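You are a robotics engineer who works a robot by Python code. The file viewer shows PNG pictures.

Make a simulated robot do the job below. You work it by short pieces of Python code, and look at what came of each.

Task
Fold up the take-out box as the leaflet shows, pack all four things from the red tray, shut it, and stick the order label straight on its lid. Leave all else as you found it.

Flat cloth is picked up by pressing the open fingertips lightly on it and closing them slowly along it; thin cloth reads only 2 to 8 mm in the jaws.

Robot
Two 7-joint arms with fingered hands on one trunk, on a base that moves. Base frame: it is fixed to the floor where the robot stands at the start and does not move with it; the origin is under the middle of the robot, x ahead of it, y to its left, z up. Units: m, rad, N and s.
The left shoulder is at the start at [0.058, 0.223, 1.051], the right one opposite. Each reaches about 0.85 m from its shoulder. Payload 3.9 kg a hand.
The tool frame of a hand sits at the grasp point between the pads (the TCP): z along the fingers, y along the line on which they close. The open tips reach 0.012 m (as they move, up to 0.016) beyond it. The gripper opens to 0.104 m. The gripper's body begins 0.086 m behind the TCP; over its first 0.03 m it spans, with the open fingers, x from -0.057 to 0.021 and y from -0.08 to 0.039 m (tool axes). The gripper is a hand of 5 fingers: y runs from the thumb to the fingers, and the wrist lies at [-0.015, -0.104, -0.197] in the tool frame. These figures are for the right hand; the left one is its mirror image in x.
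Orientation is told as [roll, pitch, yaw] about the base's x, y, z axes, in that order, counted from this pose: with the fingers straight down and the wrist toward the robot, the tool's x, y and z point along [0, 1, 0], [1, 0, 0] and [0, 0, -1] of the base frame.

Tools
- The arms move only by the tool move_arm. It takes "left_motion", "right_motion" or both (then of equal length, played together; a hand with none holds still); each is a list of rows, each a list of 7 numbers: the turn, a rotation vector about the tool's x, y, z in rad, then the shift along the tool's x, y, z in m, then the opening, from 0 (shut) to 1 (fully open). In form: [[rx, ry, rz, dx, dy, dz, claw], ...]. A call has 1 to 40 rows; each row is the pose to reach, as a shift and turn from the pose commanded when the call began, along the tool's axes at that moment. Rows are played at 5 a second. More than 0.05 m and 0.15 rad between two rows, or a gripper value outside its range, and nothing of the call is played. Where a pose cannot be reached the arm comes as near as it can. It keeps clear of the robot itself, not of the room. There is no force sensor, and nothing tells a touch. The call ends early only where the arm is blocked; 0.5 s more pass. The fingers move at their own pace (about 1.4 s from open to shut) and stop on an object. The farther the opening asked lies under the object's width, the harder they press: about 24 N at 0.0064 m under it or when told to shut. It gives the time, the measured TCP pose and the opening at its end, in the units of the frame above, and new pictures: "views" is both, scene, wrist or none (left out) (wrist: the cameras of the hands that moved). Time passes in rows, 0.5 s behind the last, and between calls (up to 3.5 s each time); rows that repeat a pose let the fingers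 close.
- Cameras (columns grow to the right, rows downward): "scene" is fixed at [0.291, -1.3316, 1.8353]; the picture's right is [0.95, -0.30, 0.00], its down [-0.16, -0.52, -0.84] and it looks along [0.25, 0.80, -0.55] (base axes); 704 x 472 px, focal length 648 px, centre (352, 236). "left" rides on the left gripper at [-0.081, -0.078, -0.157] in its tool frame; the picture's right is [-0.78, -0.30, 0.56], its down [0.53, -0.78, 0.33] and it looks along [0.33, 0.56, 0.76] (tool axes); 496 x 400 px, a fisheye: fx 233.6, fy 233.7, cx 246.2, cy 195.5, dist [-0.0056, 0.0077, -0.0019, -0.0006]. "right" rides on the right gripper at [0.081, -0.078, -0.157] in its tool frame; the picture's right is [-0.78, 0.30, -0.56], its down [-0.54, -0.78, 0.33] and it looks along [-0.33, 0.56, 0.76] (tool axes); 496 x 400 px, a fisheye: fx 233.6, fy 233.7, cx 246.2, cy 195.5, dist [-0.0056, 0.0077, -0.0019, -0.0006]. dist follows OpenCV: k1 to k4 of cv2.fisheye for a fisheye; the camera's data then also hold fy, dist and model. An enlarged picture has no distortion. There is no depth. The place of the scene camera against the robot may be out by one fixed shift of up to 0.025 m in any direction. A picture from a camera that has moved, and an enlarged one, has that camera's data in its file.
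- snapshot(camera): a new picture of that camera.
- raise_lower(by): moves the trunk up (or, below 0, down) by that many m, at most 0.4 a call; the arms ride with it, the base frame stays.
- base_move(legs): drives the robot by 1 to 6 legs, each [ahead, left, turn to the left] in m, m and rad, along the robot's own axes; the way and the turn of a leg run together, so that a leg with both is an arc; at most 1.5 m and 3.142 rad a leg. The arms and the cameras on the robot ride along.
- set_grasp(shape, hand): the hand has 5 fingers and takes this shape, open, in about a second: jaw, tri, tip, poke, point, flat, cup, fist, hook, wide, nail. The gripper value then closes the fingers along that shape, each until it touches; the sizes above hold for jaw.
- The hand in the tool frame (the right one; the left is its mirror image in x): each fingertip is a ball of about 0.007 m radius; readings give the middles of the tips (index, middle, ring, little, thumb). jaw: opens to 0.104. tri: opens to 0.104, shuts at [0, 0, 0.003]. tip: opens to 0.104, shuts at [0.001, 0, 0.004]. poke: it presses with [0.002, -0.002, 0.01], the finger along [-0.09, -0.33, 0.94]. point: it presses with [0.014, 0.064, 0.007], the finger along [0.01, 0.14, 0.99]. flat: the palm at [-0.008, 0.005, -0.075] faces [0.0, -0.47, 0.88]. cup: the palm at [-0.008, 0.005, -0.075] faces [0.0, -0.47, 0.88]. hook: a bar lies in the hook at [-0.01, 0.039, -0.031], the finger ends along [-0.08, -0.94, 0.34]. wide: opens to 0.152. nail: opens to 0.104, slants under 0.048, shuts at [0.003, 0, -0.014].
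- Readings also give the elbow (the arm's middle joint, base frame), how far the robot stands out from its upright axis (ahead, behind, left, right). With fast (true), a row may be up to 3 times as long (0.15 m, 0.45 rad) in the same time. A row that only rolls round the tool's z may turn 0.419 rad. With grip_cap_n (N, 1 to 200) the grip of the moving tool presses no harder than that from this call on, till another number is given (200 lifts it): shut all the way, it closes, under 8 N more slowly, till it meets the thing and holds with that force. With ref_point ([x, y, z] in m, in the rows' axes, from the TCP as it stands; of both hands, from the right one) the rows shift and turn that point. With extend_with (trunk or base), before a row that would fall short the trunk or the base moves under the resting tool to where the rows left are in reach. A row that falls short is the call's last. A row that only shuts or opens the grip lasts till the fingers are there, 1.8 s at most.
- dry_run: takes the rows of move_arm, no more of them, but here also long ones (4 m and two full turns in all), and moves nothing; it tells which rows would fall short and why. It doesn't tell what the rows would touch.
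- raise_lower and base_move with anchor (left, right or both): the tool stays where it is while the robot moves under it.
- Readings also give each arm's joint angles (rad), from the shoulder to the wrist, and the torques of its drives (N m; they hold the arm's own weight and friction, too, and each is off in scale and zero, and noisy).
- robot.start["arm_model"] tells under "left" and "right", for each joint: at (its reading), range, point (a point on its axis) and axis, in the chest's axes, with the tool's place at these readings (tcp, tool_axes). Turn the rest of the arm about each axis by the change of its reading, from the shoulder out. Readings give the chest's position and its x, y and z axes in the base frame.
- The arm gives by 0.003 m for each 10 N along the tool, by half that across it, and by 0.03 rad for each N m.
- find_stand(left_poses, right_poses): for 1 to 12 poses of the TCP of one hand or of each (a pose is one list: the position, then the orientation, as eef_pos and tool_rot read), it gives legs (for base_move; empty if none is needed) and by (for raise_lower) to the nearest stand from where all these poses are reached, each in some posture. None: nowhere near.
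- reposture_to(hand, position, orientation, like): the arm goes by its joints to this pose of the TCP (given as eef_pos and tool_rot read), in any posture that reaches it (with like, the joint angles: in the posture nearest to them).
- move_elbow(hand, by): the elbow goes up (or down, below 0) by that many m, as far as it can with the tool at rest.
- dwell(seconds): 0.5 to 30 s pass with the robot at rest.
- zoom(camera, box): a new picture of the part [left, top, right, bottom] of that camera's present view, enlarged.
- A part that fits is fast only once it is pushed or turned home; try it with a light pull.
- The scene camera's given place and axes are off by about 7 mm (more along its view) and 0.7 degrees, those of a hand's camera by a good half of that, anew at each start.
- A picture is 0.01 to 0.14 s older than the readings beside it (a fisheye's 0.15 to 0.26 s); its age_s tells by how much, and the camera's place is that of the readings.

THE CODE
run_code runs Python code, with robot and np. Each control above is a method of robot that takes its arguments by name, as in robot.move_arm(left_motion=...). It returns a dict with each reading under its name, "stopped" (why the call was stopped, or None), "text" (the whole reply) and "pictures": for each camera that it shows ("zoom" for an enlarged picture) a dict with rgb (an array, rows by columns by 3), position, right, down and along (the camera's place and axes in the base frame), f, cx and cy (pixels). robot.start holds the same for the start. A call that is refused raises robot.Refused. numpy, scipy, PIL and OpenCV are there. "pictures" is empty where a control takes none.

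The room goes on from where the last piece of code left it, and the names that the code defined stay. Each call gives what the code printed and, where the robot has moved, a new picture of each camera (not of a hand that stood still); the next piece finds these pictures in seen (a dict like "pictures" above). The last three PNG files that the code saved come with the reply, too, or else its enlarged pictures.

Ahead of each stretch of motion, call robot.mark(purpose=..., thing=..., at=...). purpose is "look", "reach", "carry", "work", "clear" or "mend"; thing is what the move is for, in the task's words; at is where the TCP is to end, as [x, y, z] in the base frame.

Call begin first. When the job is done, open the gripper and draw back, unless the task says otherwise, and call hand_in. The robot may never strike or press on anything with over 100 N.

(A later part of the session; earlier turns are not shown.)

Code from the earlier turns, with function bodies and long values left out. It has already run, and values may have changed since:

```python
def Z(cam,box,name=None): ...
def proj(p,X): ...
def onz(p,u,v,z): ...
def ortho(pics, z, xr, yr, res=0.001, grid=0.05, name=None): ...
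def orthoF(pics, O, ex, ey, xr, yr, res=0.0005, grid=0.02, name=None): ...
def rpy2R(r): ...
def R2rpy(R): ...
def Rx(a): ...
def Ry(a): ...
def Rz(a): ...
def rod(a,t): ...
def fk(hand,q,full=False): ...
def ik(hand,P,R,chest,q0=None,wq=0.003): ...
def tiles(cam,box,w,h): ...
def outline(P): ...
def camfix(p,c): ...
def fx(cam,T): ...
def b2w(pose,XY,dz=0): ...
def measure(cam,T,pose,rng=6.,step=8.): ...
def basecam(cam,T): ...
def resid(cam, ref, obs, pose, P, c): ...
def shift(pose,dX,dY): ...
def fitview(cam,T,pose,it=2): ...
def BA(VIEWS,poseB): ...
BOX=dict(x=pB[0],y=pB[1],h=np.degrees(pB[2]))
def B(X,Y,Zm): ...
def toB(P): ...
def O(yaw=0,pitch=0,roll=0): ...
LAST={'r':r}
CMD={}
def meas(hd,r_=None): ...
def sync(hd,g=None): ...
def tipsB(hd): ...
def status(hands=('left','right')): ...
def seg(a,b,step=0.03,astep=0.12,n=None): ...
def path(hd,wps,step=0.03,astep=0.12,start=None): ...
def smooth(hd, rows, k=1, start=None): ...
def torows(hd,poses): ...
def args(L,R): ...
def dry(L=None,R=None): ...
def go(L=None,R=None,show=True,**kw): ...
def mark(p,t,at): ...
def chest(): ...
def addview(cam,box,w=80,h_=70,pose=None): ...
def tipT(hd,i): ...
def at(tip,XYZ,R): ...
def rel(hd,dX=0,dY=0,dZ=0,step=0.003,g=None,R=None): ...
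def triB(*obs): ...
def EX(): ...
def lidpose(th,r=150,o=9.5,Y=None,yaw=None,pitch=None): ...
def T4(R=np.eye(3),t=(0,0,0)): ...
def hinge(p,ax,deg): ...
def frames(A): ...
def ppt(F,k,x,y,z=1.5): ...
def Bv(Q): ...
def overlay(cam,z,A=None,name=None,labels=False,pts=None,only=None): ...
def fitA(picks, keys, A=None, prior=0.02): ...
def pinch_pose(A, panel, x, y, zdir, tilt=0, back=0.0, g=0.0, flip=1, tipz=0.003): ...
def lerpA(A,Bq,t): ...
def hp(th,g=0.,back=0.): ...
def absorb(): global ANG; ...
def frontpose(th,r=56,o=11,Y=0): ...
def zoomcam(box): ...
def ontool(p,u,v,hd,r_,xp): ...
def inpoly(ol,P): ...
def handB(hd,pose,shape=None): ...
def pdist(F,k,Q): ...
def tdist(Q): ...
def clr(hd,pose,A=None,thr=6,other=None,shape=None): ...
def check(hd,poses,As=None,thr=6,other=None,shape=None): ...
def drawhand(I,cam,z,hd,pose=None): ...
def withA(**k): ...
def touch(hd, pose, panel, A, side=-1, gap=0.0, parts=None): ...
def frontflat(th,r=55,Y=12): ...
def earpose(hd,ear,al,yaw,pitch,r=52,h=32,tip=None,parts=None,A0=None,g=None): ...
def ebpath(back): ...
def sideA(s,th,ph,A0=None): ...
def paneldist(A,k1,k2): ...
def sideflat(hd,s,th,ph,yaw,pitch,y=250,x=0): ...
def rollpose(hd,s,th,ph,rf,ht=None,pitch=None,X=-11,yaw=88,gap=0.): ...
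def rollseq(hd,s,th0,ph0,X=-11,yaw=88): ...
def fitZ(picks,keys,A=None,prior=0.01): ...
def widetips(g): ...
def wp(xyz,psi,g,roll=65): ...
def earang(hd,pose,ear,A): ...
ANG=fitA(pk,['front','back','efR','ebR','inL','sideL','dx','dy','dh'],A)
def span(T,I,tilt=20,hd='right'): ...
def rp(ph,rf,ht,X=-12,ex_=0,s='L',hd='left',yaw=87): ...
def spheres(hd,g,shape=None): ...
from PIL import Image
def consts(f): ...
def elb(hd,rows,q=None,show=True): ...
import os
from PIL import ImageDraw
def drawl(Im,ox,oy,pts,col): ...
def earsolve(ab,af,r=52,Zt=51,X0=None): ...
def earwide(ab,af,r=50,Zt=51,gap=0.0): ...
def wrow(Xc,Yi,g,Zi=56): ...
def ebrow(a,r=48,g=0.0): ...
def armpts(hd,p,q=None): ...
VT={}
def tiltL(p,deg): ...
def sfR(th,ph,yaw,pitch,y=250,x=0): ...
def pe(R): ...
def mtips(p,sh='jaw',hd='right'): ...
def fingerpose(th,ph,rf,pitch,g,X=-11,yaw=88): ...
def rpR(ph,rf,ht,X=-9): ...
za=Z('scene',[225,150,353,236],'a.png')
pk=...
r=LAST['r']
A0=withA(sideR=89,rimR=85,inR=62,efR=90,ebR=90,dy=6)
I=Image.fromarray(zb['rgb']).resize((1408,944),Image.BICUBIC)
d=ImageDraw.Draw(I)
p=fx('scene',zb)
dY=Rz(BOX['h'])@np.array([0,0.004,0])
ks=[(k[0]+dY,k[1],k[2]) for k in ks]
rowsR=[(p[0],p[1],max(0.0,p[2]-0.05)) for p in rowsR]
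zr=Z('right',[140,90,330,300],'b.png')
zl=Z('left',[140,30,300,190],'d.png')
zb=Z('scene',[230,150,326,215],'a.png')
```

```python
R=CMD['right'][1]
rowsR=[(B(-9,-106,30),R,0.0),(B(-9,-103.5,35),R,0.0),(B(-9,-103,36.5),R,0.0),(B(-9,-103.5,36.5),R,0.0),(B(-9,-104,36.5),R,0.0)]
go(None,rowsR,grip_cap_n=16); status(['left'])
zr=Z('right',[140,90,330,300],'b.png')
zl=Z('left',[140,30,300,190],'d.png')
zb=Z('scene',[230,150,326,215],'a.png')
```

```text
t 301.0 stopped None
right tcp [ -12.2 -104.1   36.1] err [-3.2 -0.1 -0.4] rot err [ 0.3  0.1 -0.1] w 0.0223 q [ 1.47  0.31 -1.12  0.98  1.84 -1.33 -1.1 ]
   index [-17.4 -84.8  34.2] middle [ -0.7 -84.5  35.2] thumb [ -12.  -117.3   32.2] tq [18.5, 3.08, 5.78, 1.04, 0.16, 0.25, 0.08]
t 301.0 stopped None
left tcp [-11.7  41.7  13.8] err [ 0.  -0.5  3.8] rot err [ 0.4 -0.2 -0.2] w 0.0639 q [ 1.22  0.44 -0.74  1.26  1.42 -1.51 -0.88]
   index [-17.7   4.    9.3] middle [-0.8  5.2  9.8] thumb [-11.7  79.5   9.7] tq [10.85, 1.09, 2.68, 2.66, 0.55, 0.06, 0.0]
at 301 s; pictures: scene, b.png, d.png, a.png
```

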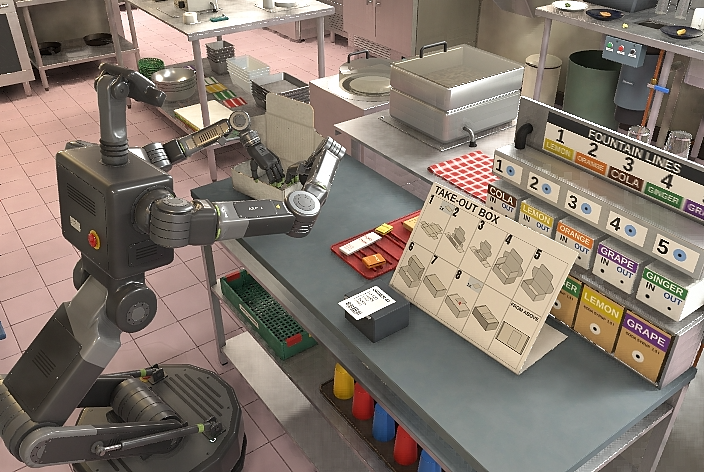

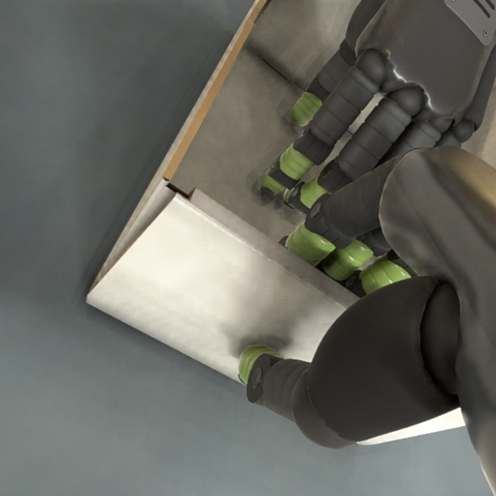

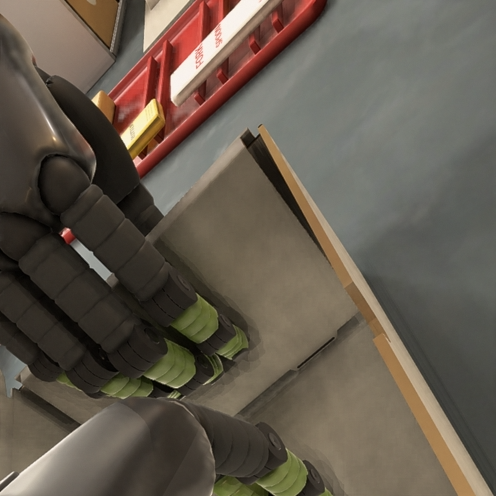

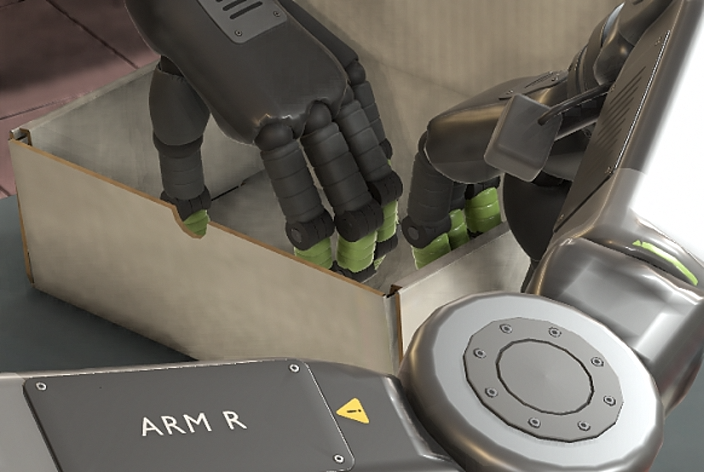

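```python
z1=Z('scene',[274,183,292,195],'a.png')
z2=Z('right',[190,150,230,190],'b.png')
z3=Z('left',[205,60,245,100],'c.png')
z4=Z('left',[215,115,270,170],'d.png')
W=Image.new('RGB',(1200,992))
W.paste(Image.open('a.png'),(0,0)); W.paste(Image.open('b.png'),(704,0)); W.paste(Image.open('c.png'),(0,496)); W.paste(Image.open('d.png'),(600,496)); W.save('e.png')
for n in 'abcd': os.remove(n+'.png')
```

```text
at 301 s; pictures: e.png
```

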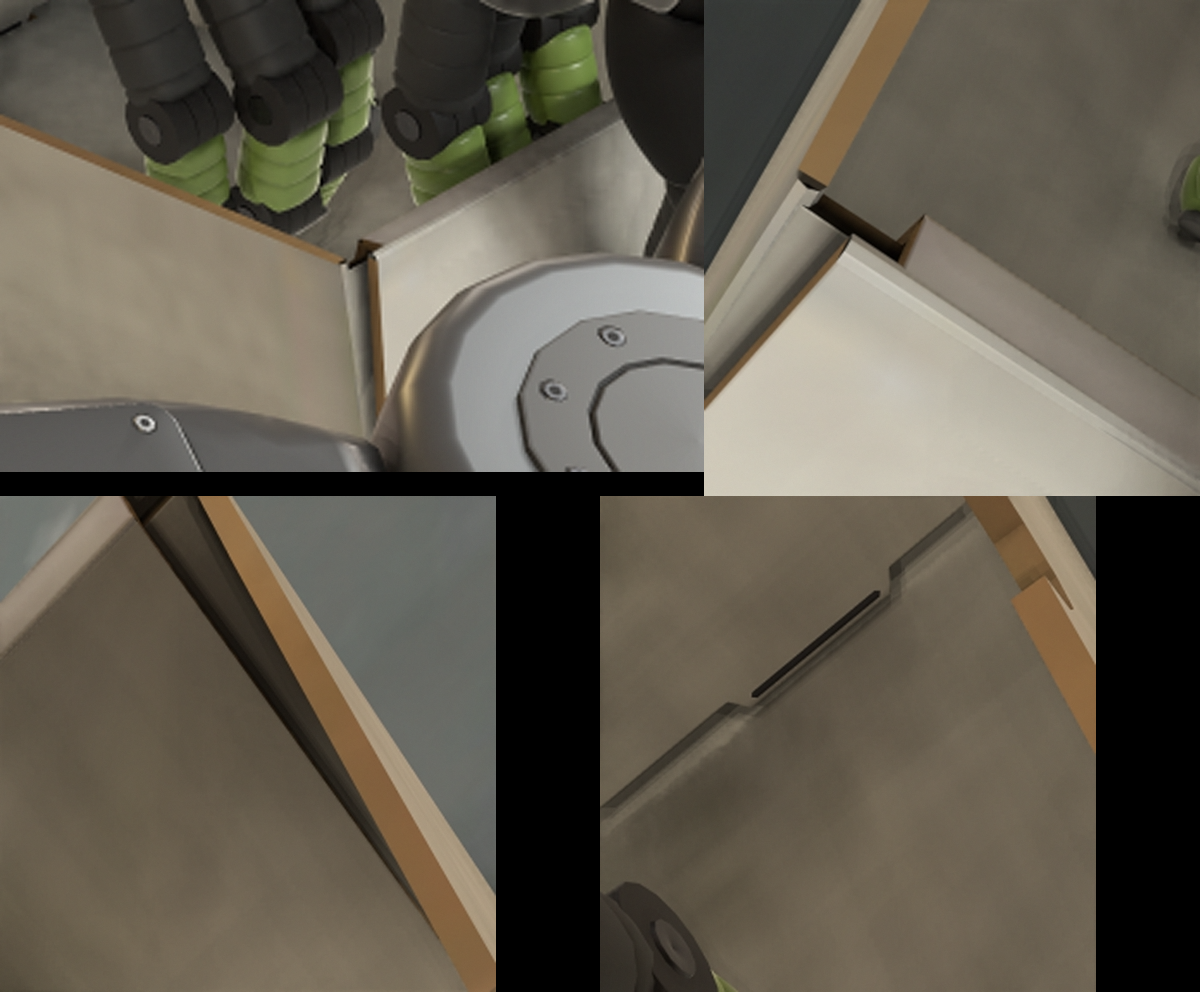

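```python
from scipy.optimize import least_squares
def fit3(picks,keys,A,prior=0.01):
    A=dict(A); x0=np.array([A[k] for k in keys],float); ps=[fx(c,z) for c,z,*_ in picks]
    def f(x):
        a=dict(A); a.update(zip(keys,x)); F=frames(a); o=[]
        for p,(c,z,u,v,k,xx,yy,zz) in zip(ps,picks):
            W=B(*ppt(F,k,xx,yy,zz)); d=np.linalg.norm(W-p['position'])
            o+=list((proj(p,W)-np.array([u,v]))*d/p['f']*1000)
        return np.r_[o,prior*(x-x0)]
    s=least_squares(f,x0,loss='soft_l1'); A.update(zip(keys,s.x))
    print({k:round(float(A[k]),1) for k in keys},'res',np.linalg.norm(s.fun[:2*len(picks)].reshape(-1,2),axis=1).round(1))
    return A
pk=[('scene',z1,343,265,'front',-152.3,-115,0),('scene',z1,378,257,'sideR',-75.4,-196.5,0),('scene',z1,362,241,'rimR',-71.3,-203.6,0),
('right',z2,96,175,'front',-152.3,-115,0),('right',z2,145,238,'sideR',-75.4,-196.5,0),('right',z2,220,215,'rimR',-71.3,-203.6,0),('right',zr,87,302,'floor',-74.3,-117,0),
('left',zl,260,125,'front',-152.3,-115,3),('left',zl,243,143,'inR',-71.3,-203.6,0),('left',z4,290,72,'inR',-54,-279.4,0),('left',z4,130,207,'inR',-24,-279.4,0),('left',z4,413,106,'front',-152.3,10.6,3),('scene',zb,9,141,'front',-152.3,115,0),('scene',zb,30,286,'front',-74.3,115,0)]
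for st in [(88,85,80),(88,95,55)]:
    A1=fit3(pk,['dx','dy','dh','sideR','rimR','inR','front'],withA(sideR=st[0],rimR=st[1],inR=st[2],efR=90,ebR=90,dy=8))
    F=frames(A1); print('tab',ppt(F,'inR',-39,-283,0).round(1),ppt(F,'inR',-39,-283,3).round(1),'hinge',ppt(F,'inR',-39,-203.6,1.5).round(1))
print(clr('right',(*meas('right'),0.2),A1,thr=6))
```

```text
{'dx': -0.0, 'dy': 9.3, 'dh': -0.4, 'sideR': 87.9, 'rimR': 92.6, 'inR': 70.1, 'front': 86.5} res [1.4 0.1 2.4 1.5 3.1 0.2 1.6 3.7 1.5 0.4 1.6 0.4 0.8 2.1]
tab [-39.6 -75.5   6.5] [-39.6 -78.3   5.5] hinge [ -39.8 -103.2   80.9]
{'dx': -0.0, 'dy': 9.3, 'dh': -0.4, 'sideR': 87.9, 'rimR': 92.8, 'inR': 69.9, 'front': 86.5} res [1.4 0.1 2.4 1.5 3.1 0.2 1.6 3.7 1.5 0.4 1.6 0.4 0.8 2.1]
tab [-39.6 -75.5   6.4] [-39.6 -78.3   5.5] hinge [ -39.8 -103.2   80.9]
{'sideR': 'thumb_tip 3', 'rimR': 'little 3', 'inR': 'middle_tip -10, index_tip -9, ring_tip -8'}
at 301 s; pictures: none, as the robot has not moved
```

```python
ANG.update(A1); ANG.update(inR=74); absorb(); print(BOX)
R=O(89,-6,0)
P0,R0_,_=CMD['right']; b=toB(P0); print(b)
rowsR=[(P0,R0_,0.29),(B(-7,-109.5,31),R,0.31),(B(-7,-106.5,25),R,0.31),(B(-7,-106,21),R,0.31),(B(-7,-106,21),R,0.31)]
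rowsR+=[(B(-7,-107-i*0.85,21.5+i*0.35),R,0.0) for i in range(8)]
check('right',rowsR[:5],thr=2)
go(None,rowsR,grip_cap_n=200); status(['left'])
zr=Z('right',[140,90,330,300],'b.png')
zl=Z('left',[140,30,300,190],'d.png')
zb=Z('scene',[230,150,326,215],'a.png')
```

```text
{'x': np.float64(0.6103545899927156), 'y': np.float64(0.5438707284913021), 'h': np.float64(34.511893656402194)}
[  -8.2151428  -113.33156581   36.5       ]
0 [  -8. -113.   36.] {'inR': 'middle_tip -1, index_tip -1, ring_tip -0'}
t 304.7 stopped None
right tcp [  -8.5 -114.4   22.5] err [-1.5 -1.5 -1.5] rot err [ 0.1  0.2 -0.2] w 0.0151 q [ 1.47  0.29 -1.16  0.94  1.84 -1.32 -1.13]
   index [-15.3 -99.2  22.1] middle [   3.  -100.3   20.7] thumb [  -9.  -124.8   19.5] tq [20.67, -0.51, 7.33, 2.55, 1.53, 0.62, 0.1]
t 304.7 stopped None
left tcp [-11.1  33.3  16.9] err [0.8 0.4 6.9] rot err [-0.1 -0.6 -0.4] w 0.0618 q [ 1.22  0.44 -0.74  1.26  1.42 -1.51 -0.89]
   index [-16.3  -5.2  12.7] middle [-0.1 -3.2 13.3] thumb [-12.1  72.3  13.6] tq [10.36, 0.65, 1.84, 2.28, 0.06, 0.13, -0.02]
at 305 s; pictures: scene, right, b.png, d.png, a.png
```

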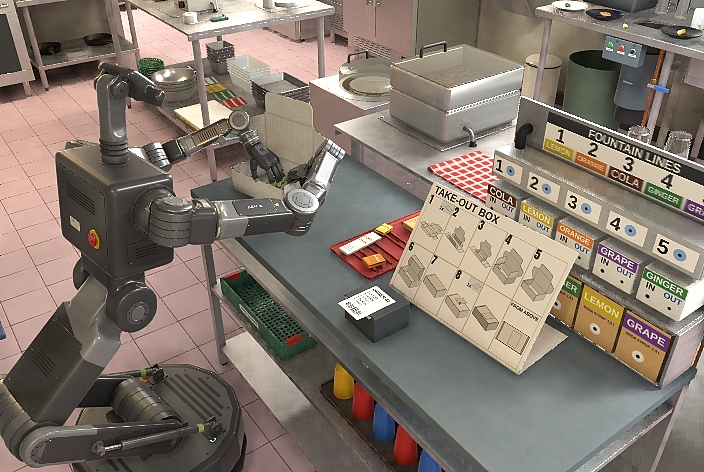

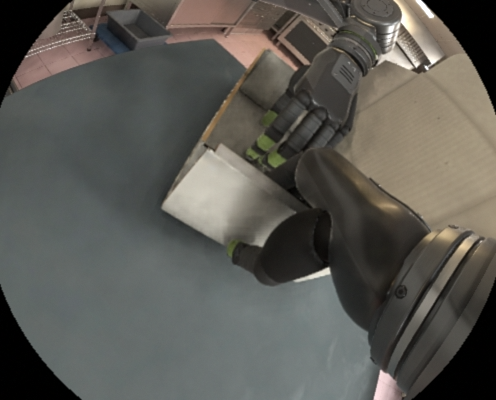

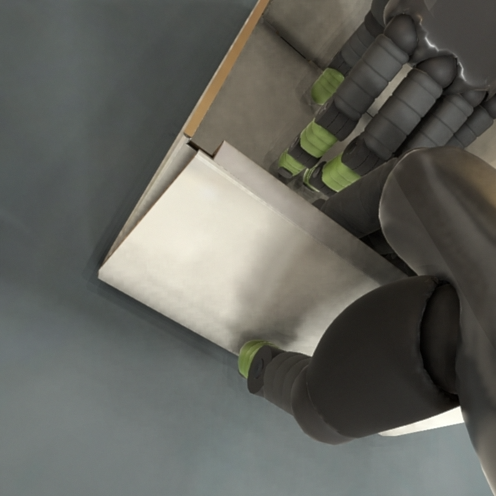

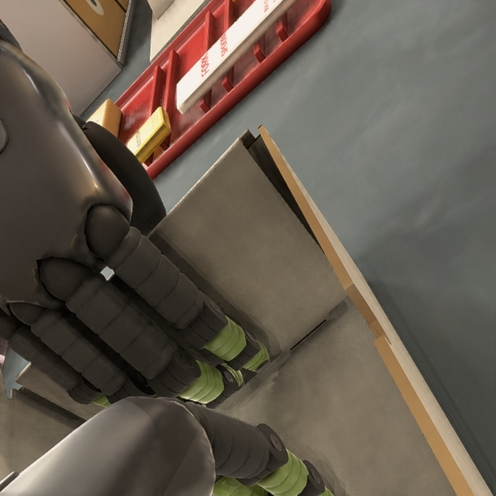

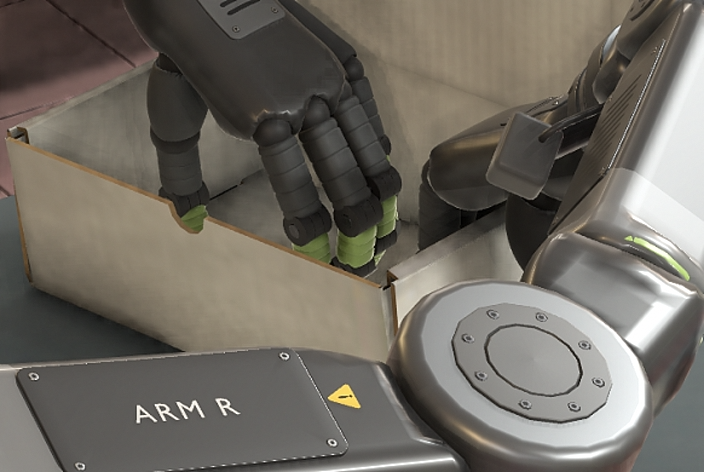

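```python
z1=Z('scene',[274,183,292,195],'a.png')
z2=Z('right',[190,125,235,170],'b.png')
z4=Z('left',[215,110,270,165],'d.png')
W=Image.new('RGB',(1200,992))
W.paste(Image.open('a.png'),(0,0)); W.paste(Image.open('b.png'),(704,0)); W.paste(Image.open('d.png').point(lambda v:min(255,int(v*1.8))),(0,496)); W.save('e.png')
for n in 'abd': os.remove(n+'.png')
```

```text
at 305 s; pictures: e.png
```

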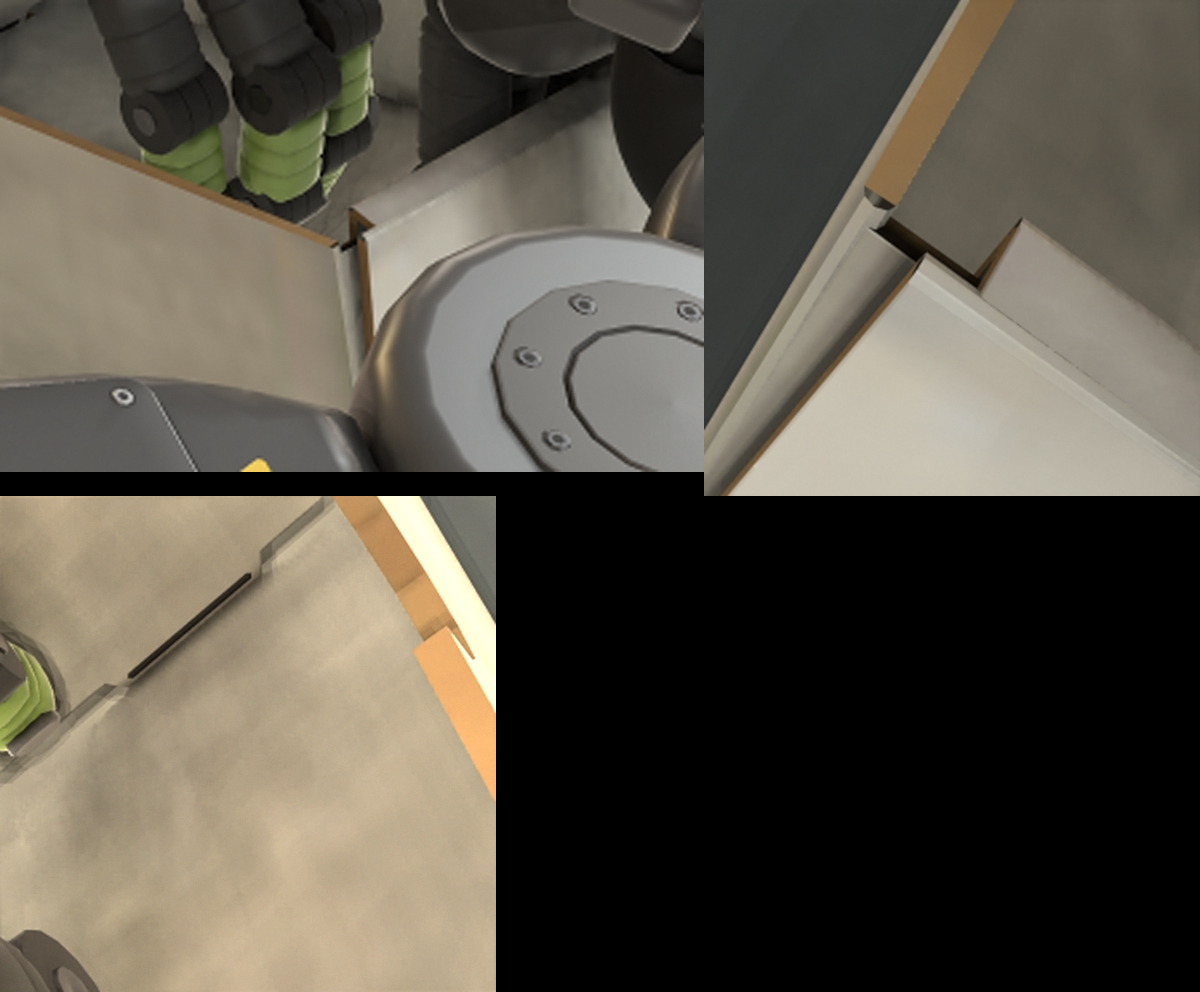

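```python
P0,R0_,_=CMD['right']; b=toB(P0); print(b)
rowsR=[(B(b[0],b[1]-0.4*(i+1),b[2]-0.3*(i+1)),R0_,0.0) for i in range(5)]
go(None,rowsR); status(['left'])
z4=Z('left',[215,110,270,165],'d.png')
Image.open('d.png').point(lambda v:min(255,int(v*1.8))).save('d.png')
zb=Z('scene',[230,150,326,215],'a.png')
```

```text
[  -7.   -112.95   23.95]
t 306.4 stopped None
right tcp [ -10.1 -115.5   21.8] err [-3.1 -0.5 -0.7] rot err [ 0.1  0.2 -0.2] w 0.0089 q [ 1.47  0.3  -1.16  0.95  1.84 -1.32 -1.13]
   index [ -15.7 -104.    20.1] middle [   1.2 -104.5   19.9] thumb [ -10.  -123.5   18.9] tq [21.07, 0.62, 7.42, 2.18, 1.15, 0.56, 0.11]
t 306.4 stopped None
left tcp [-11.1  33.2  15.2] err [0.9 0.4 5.2] rot err [-0.1 -0.6 -0.2] w 0.0614 q [ 1.21  0.44 -0.74  1.26  1.42 -1.5  -0.89]
   index [-16.6  -4.3  11.7] middle [-0.2 -5.2 11.1] thumb [-12.1  72.2  11.9] tq [10.69, 0.07, 1.99, 2.4, 0.25, 0.1, 0.02]
at 306 s; pictures: scene, right, d.png, a.png
```

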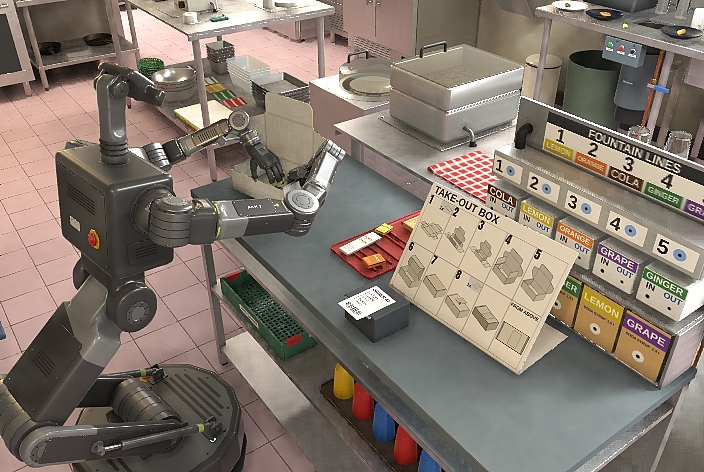

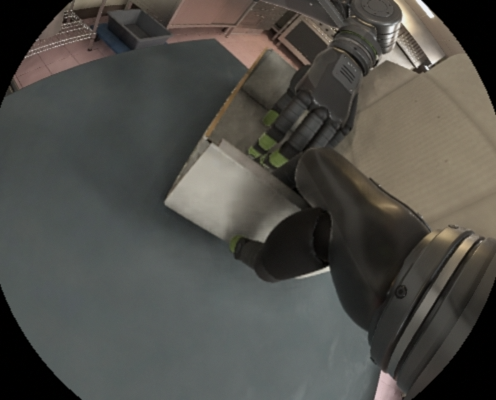

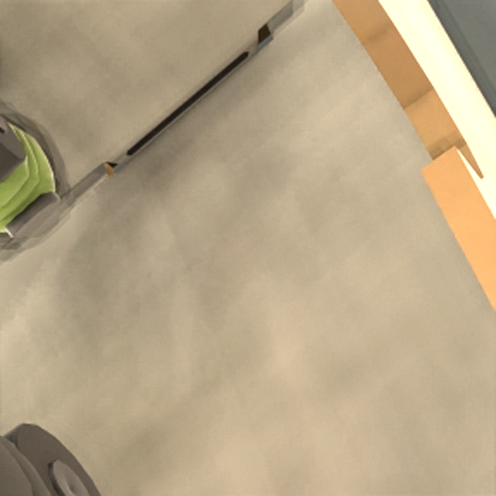

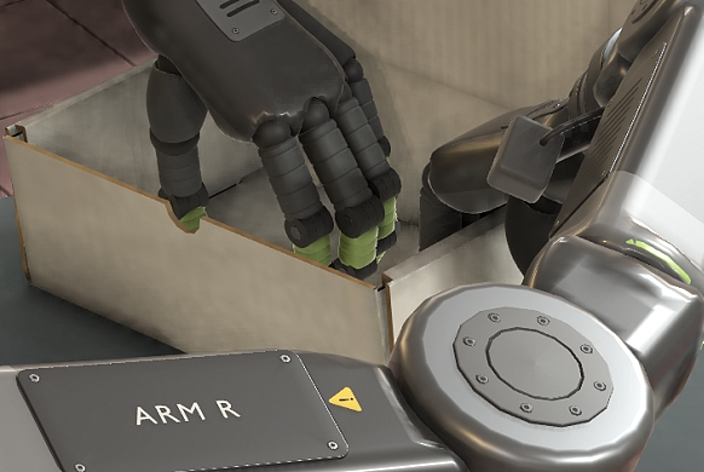

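```python
zr=Z('right',[140,90,330,300],'b.png')
z2=Z('right',[190,125,235,170],'c.png')
zl=Z('left',[140,30,300,190],'d.png')
z1=Z('scene',[274,183,292,195],'a.png')
W=Image.new('RGB',(1200,992))
W.paste(Image.open('a.png'),(0,0)); W.paste(Image.open('b.png'),(704,0)); W.paste(Image.open('c.png'),(0,496)); W.paste(Image.open('d.png'),(600,496)); W.save('e.png')
for n in 'abcd': os.remove(n+'.png')
thL=np.array([0,-0.008,0.003]); inL_=np.array([-0.006,0.007,0.004])
for yaw,pit,rol in [(-15,-30,0),(-30,-30,0),(-30,-20,0),(-45,-20,0),(-20,-25,-10)]:
    R=O(yaw,pit,rol); p=(at(thL,(-60,-111,91),R),R,0.0)
    print(yaw,pit,rol,{k:v.tolist() for k,v in mtips(p,'jaw','left').items()},clr('left',p,withA(sideR=90,rimR=70,inR=110),thr=14,other=(*meas('right'),0.08)),armpts('left',p)[1:])
```

```text
-15 -30 0 {'index': [-49.0, -120.0, 98.0], 'middle': [-44.0, -104.0, 98.0], 'ring': [-41.0, -88.0, 102.0], 'little': [-41.0, -73.0, 113.0], 'thumb': [-60.0, -111.0, 91.0]} {'front': 'thumb_tip 12', 'efR': 'thumb_tip 4, index_tip 11, middle_tip 13', 'sideR': 'thumb_tip 2, index_tip 7, middle_tip 11', 'rimR': 'thumb_tip -2, middle_tip 6, index_tip 7', 'inR': 'thumb_tip -2, middle_tip 6, index_tip 7', 'hand': 'ring_tip -7, middle_tip -6, middle -6'} (array([-325.,  149.,    6.]), array([-233.,  -49.,  216.]), 0.1, 0.38)
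-30 -30 0 {'index': [-51.0, -123.0, 98.0], 'middle': [-43.0, -108.0, 98.0], 'ring': [-36.0, -94.0, 102.0], 'little': [-32.0, -79.0, 113.0], 'thumb': [-60.0, -111.0, 91.0]} {'front': 'thumb_tip 12', 'efR': 'thumb_tip 4, middle_tip 12, index_tip 12', 'sideR': 'thumb_tip 2, index_tip 8, middle_tip 9', 'rimR': 'thumb_tip -2, middle_tip 4, index_tip 8', 'inR': 'thumb_tip -2, middle_tip 4, index_tip 9', 'hand': 'ring_tip -14, ring -13, little_tip -9'} (array([-341.,  153.,   -7.]), array([-212.,   -6.,  216.]), 0.1, 0.38)
-30 -20 0 {'index': [-50.0, -123.0, 95.0], 'middle': [-42.0, -109.0, 95.0], 'ring': [-34.0, -95.0, 99.0], 'little': [-29.0, -81.0, 111.0], 'thumb': [-60.0, -111.0, 91.0]} {'front': 'thumb_tip 12', 'efR': 'thumb_tip 4, middle_tip 9, index_tip 10', 'sideR': 'thumb_tip 2, index_tip 6, middle_tip 6', 'rimR': 'thumb_tip -2, middle_tip 2, index_tip 6', 'inR': 'thumb_tip -2, middle_tip 2, index_tip 8', 'hand': 'ring -18, ring_tip -17, little_tip -12'} (array([-294.,  169.,   31.]), array([-190.,  -18.,  246.]), 0.1, 0.45)
-45 -20 0 {'index': [-54.0, -125.0, 95.0], 'middle': [-42.0, -113.0, 95.0], 'ring': [-31.0, -102.0, 99.0], 'little': [-22.0, -90.0, 111.0], 'thumb': [-60.0, -111.0, 91.0]} {'front': 'thumb_tip 12', 'efR': 'thumb_tip 4, middle_tip 8, index_tip 11', 'sideR': 'thumb_tip 2, middle_tip 5, index_tip 7', 'rimR': 'thumb_tip -2, middle_tip 2, index_tip 7', 'inR': 'thumb_tip -2, middle_tip 2, ring_tip 8', 'hand': 'little_tip -23, ring -22, ring_tip -21'} (array([-286.,  195.,   38.]), array([-162.,   12.,  246.]), 0.1, 0.52)
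-20 -25 -10 {'index': [-49.0, -121.0, 97.0], 'middle': [-42.0, -106.0, 95.0], 'ring': [-36.0, -91.0, 96.0], 'little': [-33.0, -74.0, 105.0], 'thumb': [-60.0, -111.0, 91.0]} {'front': 'thumb_tip 12', 'efR': 'thumb_tip 4, middle_tip 10, index_tip 11', 'sideR': 'thumb_tip 2, index_tip 7, middle_tip 8', 'rimR': 'thumb_tip -2, middle_tip 2, index_tip 7', 'inR': 'thumb_tip -2, middle_tip 2, index_tip 8', 'hand': 'ring -13, ring_tip -12, middle -10'} (array([-332.,  148.,    0.]), array([-202.,   -6.,  227.]), 0.1, 0.36)
at 306 s; pictures: e.png
```

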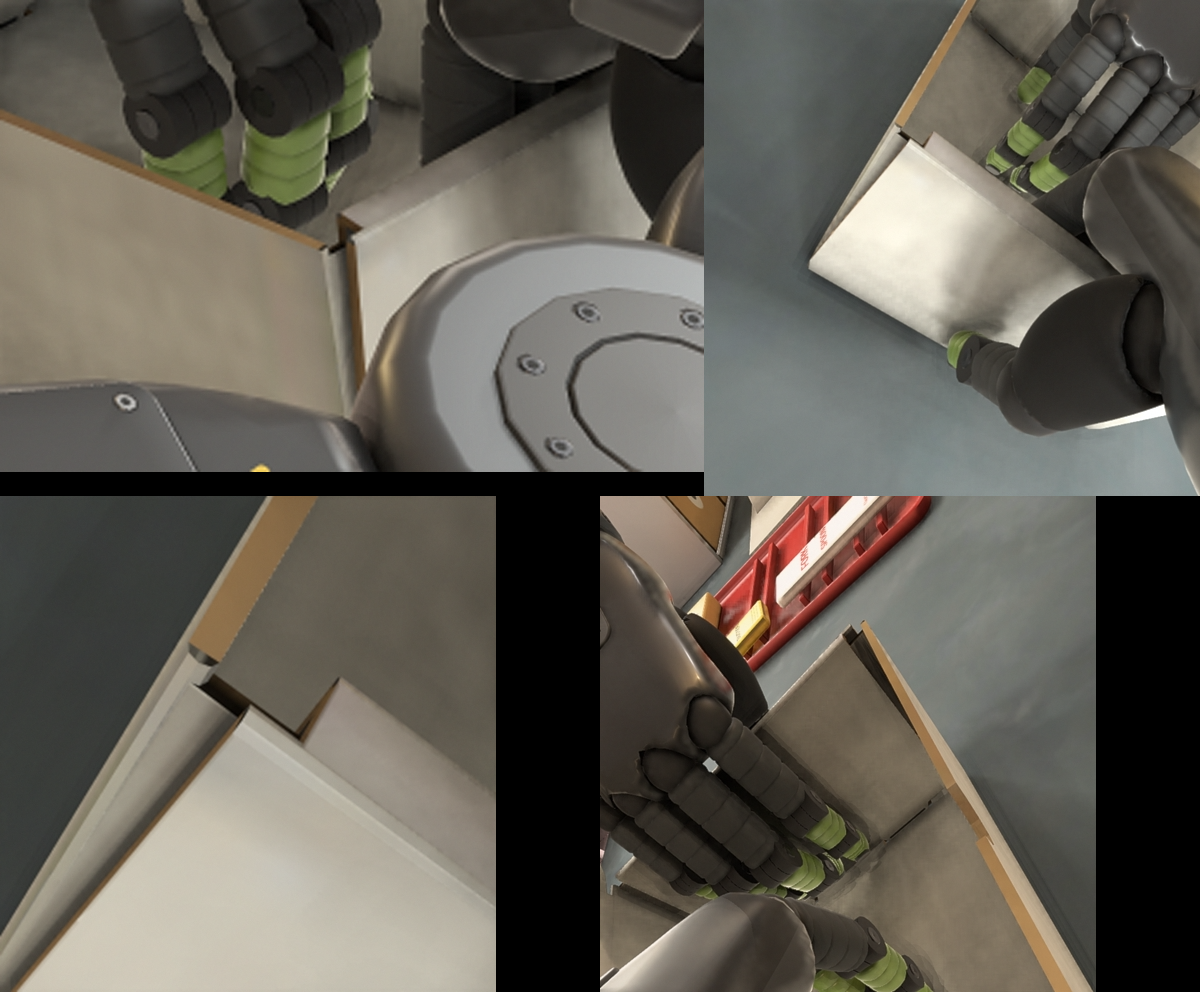

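```python
pk=[('scene',z1,321,250,'front',-152.3,-115,0),('scene',z1,352,236,'sideR',-75.4,-196.5,0),('scene',z1,338,212,'rimR',-71.3,-203.6,0),
('right',z2,190,147,'front',-152.3,-115,0),('right',z2,246,210,'sideR',-75.4,-196.5,0),('right',z2,340,182,'rimR',-71.3,-203.6,0),('right',zr,105,263,'floor',-74.3,-117,0),
('left',zl,262,126,'front',-152.3,-115,3),('left',zl,243,135,'inR',-71.3,-203.6,0),('left',z4,258,30,'inR',-54,-279.4,0),('left',z4,104,164,'inR',-24,-279.4,0),('left',z4,422,170,'front',-152.3,10.6,3),('scene',zb,5,136,'front',-152.3,115,0),('scene',zb,26,284,'front',-74.3,115,0)]
A1=fit3(pk,['dx','dy','dz','rx','dh','sideR','rimR','inR','front'],withA(sideR=90,rimR=65,inR=115))
F=frames(A1); Fi=np.linalg.inv(F['floor'])
for y in (-283,-203.6): print(y,(Fi@np.r_[ppt(F,'inR',-39,y,1.5),1])[:3].round(1))
```

```text
{'dx': -1.0, 'dy': 2.1, 'dz': 2.6, 'rx': -0.5, 'dh': -0.5, 'sideR': 88.4, 'rimR': 70.7, 'inR': 107.4, 'front': 86.9} res [1.1 0.7 2.2 0.8 1.6 1.9 1.3 2.2 1.  0.7 0.5 0.9 1.2 1.2]
-283 [ -39.  -107.8    4.2]
-203.6 [ -39.  -112.6   83.5]
at 306 s; pictures: none, as the robot has not moved
```

```python
ANG.update(dx=-1,dy=2.0,dh=-0.5,front=86.5,sideR=89,rimR=72,inR=108,efR=90,ebR=90); absorb()
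P0,R0_,_=CMD['right']; print(toB(P0))
H=Rz(BOX['h']); piv=P0+R0_@np.array([0,0,0.003])
rowsR=[]
for i in range(1,7):
    Rt=H@Rx(-2.0*i)@H.T
    rowsR.append((piv+Rt@(P0-piv)+np.array([0,0,-0.0012*i]),Rt@R0_,0.0))
print(pe(rowsR[-1][1]),toB(rowsR[-1][0]))
print(clr('right',(rowsR[-1][0]+[0,0,0.004],rowsR[-1][1],0.09),ANG,thr=10,other=CMD['left']))
```

```text
[  -4.97920321 -116.99790612   22.45      ]
[90.  6. -0.] [  -4.97920321 -116.3707356    15.24999752]
{'floor': 'middle_tip 3, index_tip 3, ring_tip 6', 'efR': 'index_tip -0, thumb 4, thumb_tip 4', 'ebR': 'middle_tip -0, ring_tip 1, little_tip 4', 'sideR': 'thumb -1, middle_tip 2, thumb_tip 2', 'rimR': 'thumb -1', 'inR': 'middle_tip -5, index_tip -5, ring_tip -3', 'table': 'middle_tip 6, index_tip 6, thumb_tip 9'}
at 306 s; pictures: none, as the robot has not moved
```

```python
rowsR=rowsR[:5]
mark('work','right inner flap of the take-out box: tabs into the slots',rowsR[-1][0])
go(None,rowsR); status(['left'])
z4=Z('left',[215,110,270,165],'d.png')
Image.open('d.png').point(lambda v:min(255,int(v*1.8))).save('d.png')
z1=Z('scene',[274,183,292,195],'a.png')
z2=Z('right',[190,125,235,170],'c.png')
```

```text
t 307.8 stopped None
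right tcp [  -6.5 -118.4   19.6] err [-1.5 -1.9  3.1] rot err [0.3 0.  0.3] w 0.0094 q [ 1.53  0.24 -1.24  0.94  1.74 -1.36 -1.05]
   index [ -11.9 -107.9   15.9] middle [   3.6 -107.2   16.8] thumb [  -7.4 -126.1   18.1] tq [17.46, -0.28, 4.81, 1.24, 0.11, 0.56, 0.02]
t 307.8 stopped None
left tcp [-11.2  29.9  15.5] err [ 0.  -0.9  5.5] rot err [-0.  -0.7 -0.2] w 0.0612 q [ 1.21  0.44 -0.74  1.26  1.42 -1.5  -0.89]
   index [-16.4  -7.7  12. ] middle [ 0.  -8.5 11.4] thumb [-12.5  68.9  12.3] tq [10.8, 0.4, 2.12, 2.48, 0.4, -0.3, 0.01]
at 308 s; pictures: scene, right, d.png, a.png, c.png
```

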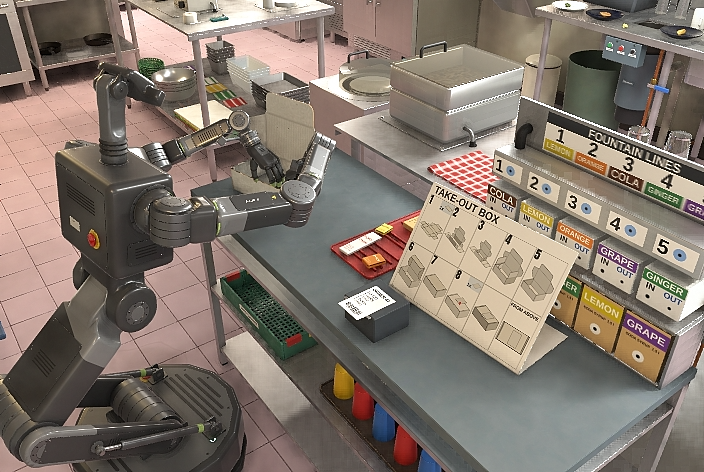

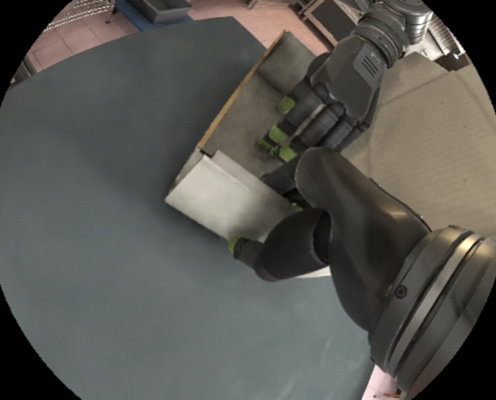

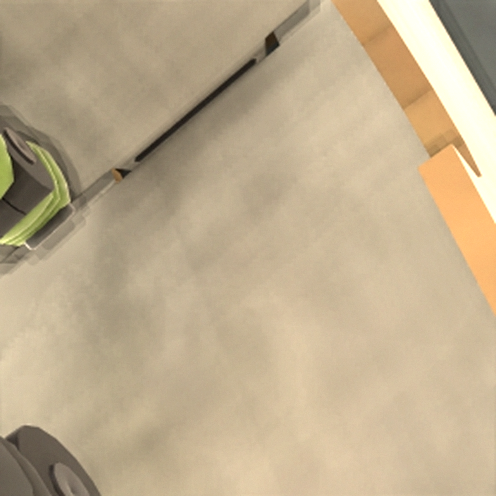

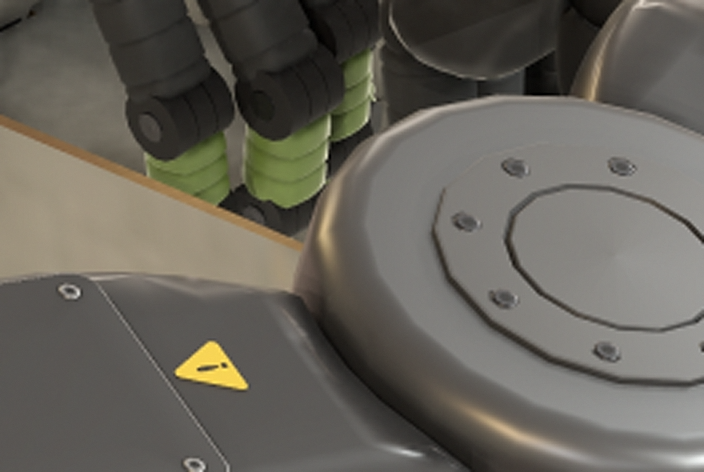

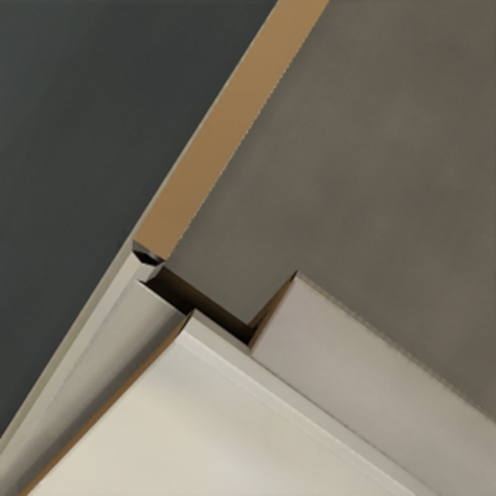

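```python
P0,R0_,_=CMD['right']
rowsR=[(P0,R0_,0.06),(P0,R0_,0.12),(P0+[0,0,0.001],R0_,0.18),(P0+[0,0,0.003],R0_,0.24),(P0+[0,0,0.005],R0_,0.26)]
mark('clear','right inner flap of the take-out box',rowsR[-1][0])
go(None,rowsR); status(['left'])
z4=Z('left',[215,110,270,165],'d.png')
Image.open('d.png').point(lambda v:min(255,int(v*1.8))).save('d.png')
zl=Z('left',[140,30,300,190],'b.png')
z2=Z('right',[190,125,235,170],'c.png')
```

```text
t 309.4 stopped None
right tcp [  -7.5 -118.9   21.3] err [-2.5 -2.4 -0.2] rot err [ 0.2 -0.1  0. ] w 0.0263 q [ 1.53  0.25 -1.24  0.95  1.74 -1.36 -1.04]
   index [-13.6 -99.1  16.5] middle [  4.3 -99.7  15.6] thumb [  -8.3 -140.5   19.9] tq [18.94, 0.49, 6.19, 1.05, 0.51, 0.33, 0.0]
t 309.4 stopped None
left tcp [-10.4  30.4  13.7] err [ 0.8 -0.4  3.7] rot err [ 0.2 -0.4 -0.3] w 0.0609 q [ 1.22  0.44 -0.74  1.26  1.42 -1.5  -0.89]
   index [-15.7  -7.2   9.9] middle [ 0.4 -8.1  9.7] thumb [-11.7  69.3  10.7] tq [11.34, 0.99, 2.22, 2.47, 0.33, -0.43, 0.05]
at 309 s; pictures: scene, right, d.png, b.png, c.png
```

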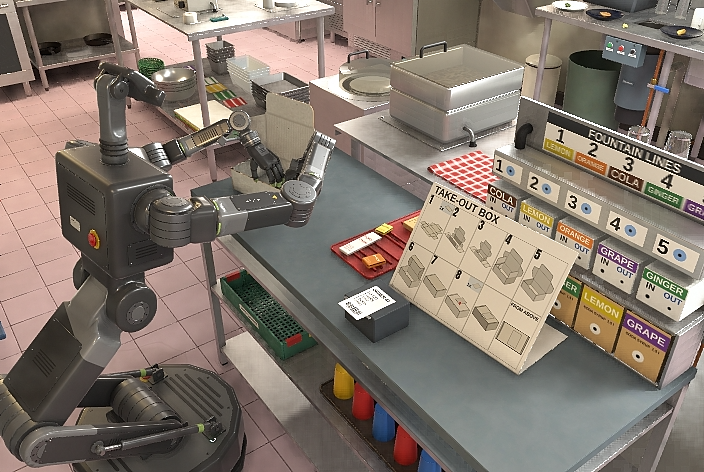

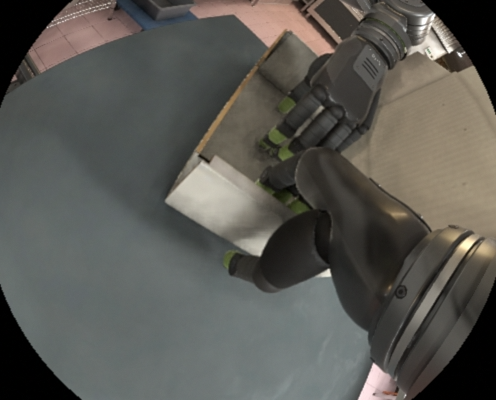

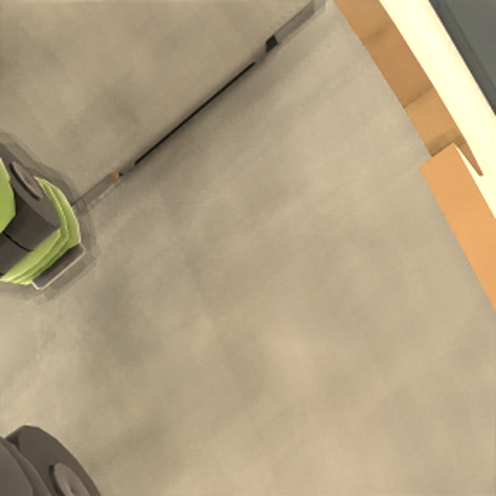

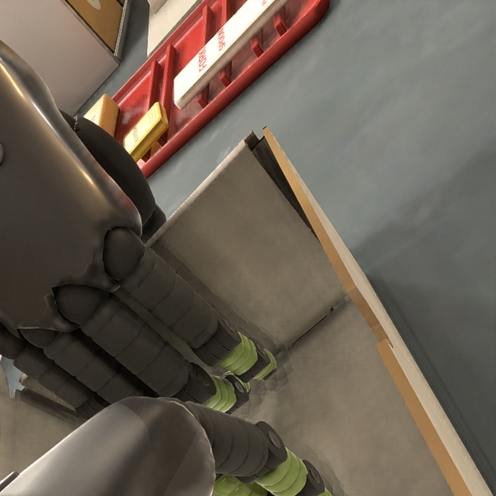

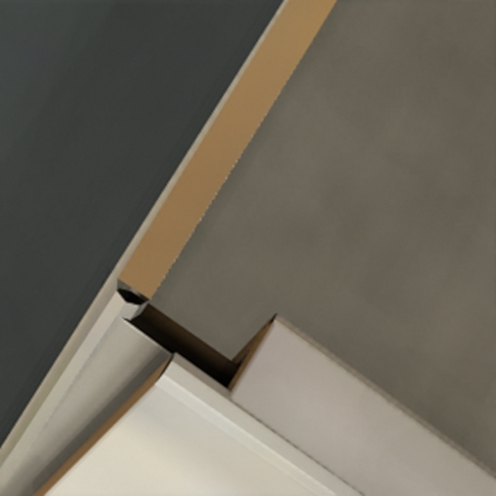

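```python
VT['s_tray']=Z('scene',[330,205,430,280],'a.png')
VT['l_tray2']=Z('left',[160,20,260,100],'b.png')
W=Image.new('RGB',(992,992))
for i,k in enumerate(['r_fork','r_syr','r_waf','r_but']): W.paste(Image.fromarray(VT[k]['rgb']),((i%2)*496,(i//2)*496))
W.save('e.png')
```

```text
at 309 s; pictures: a.png, b.png, e.png
```

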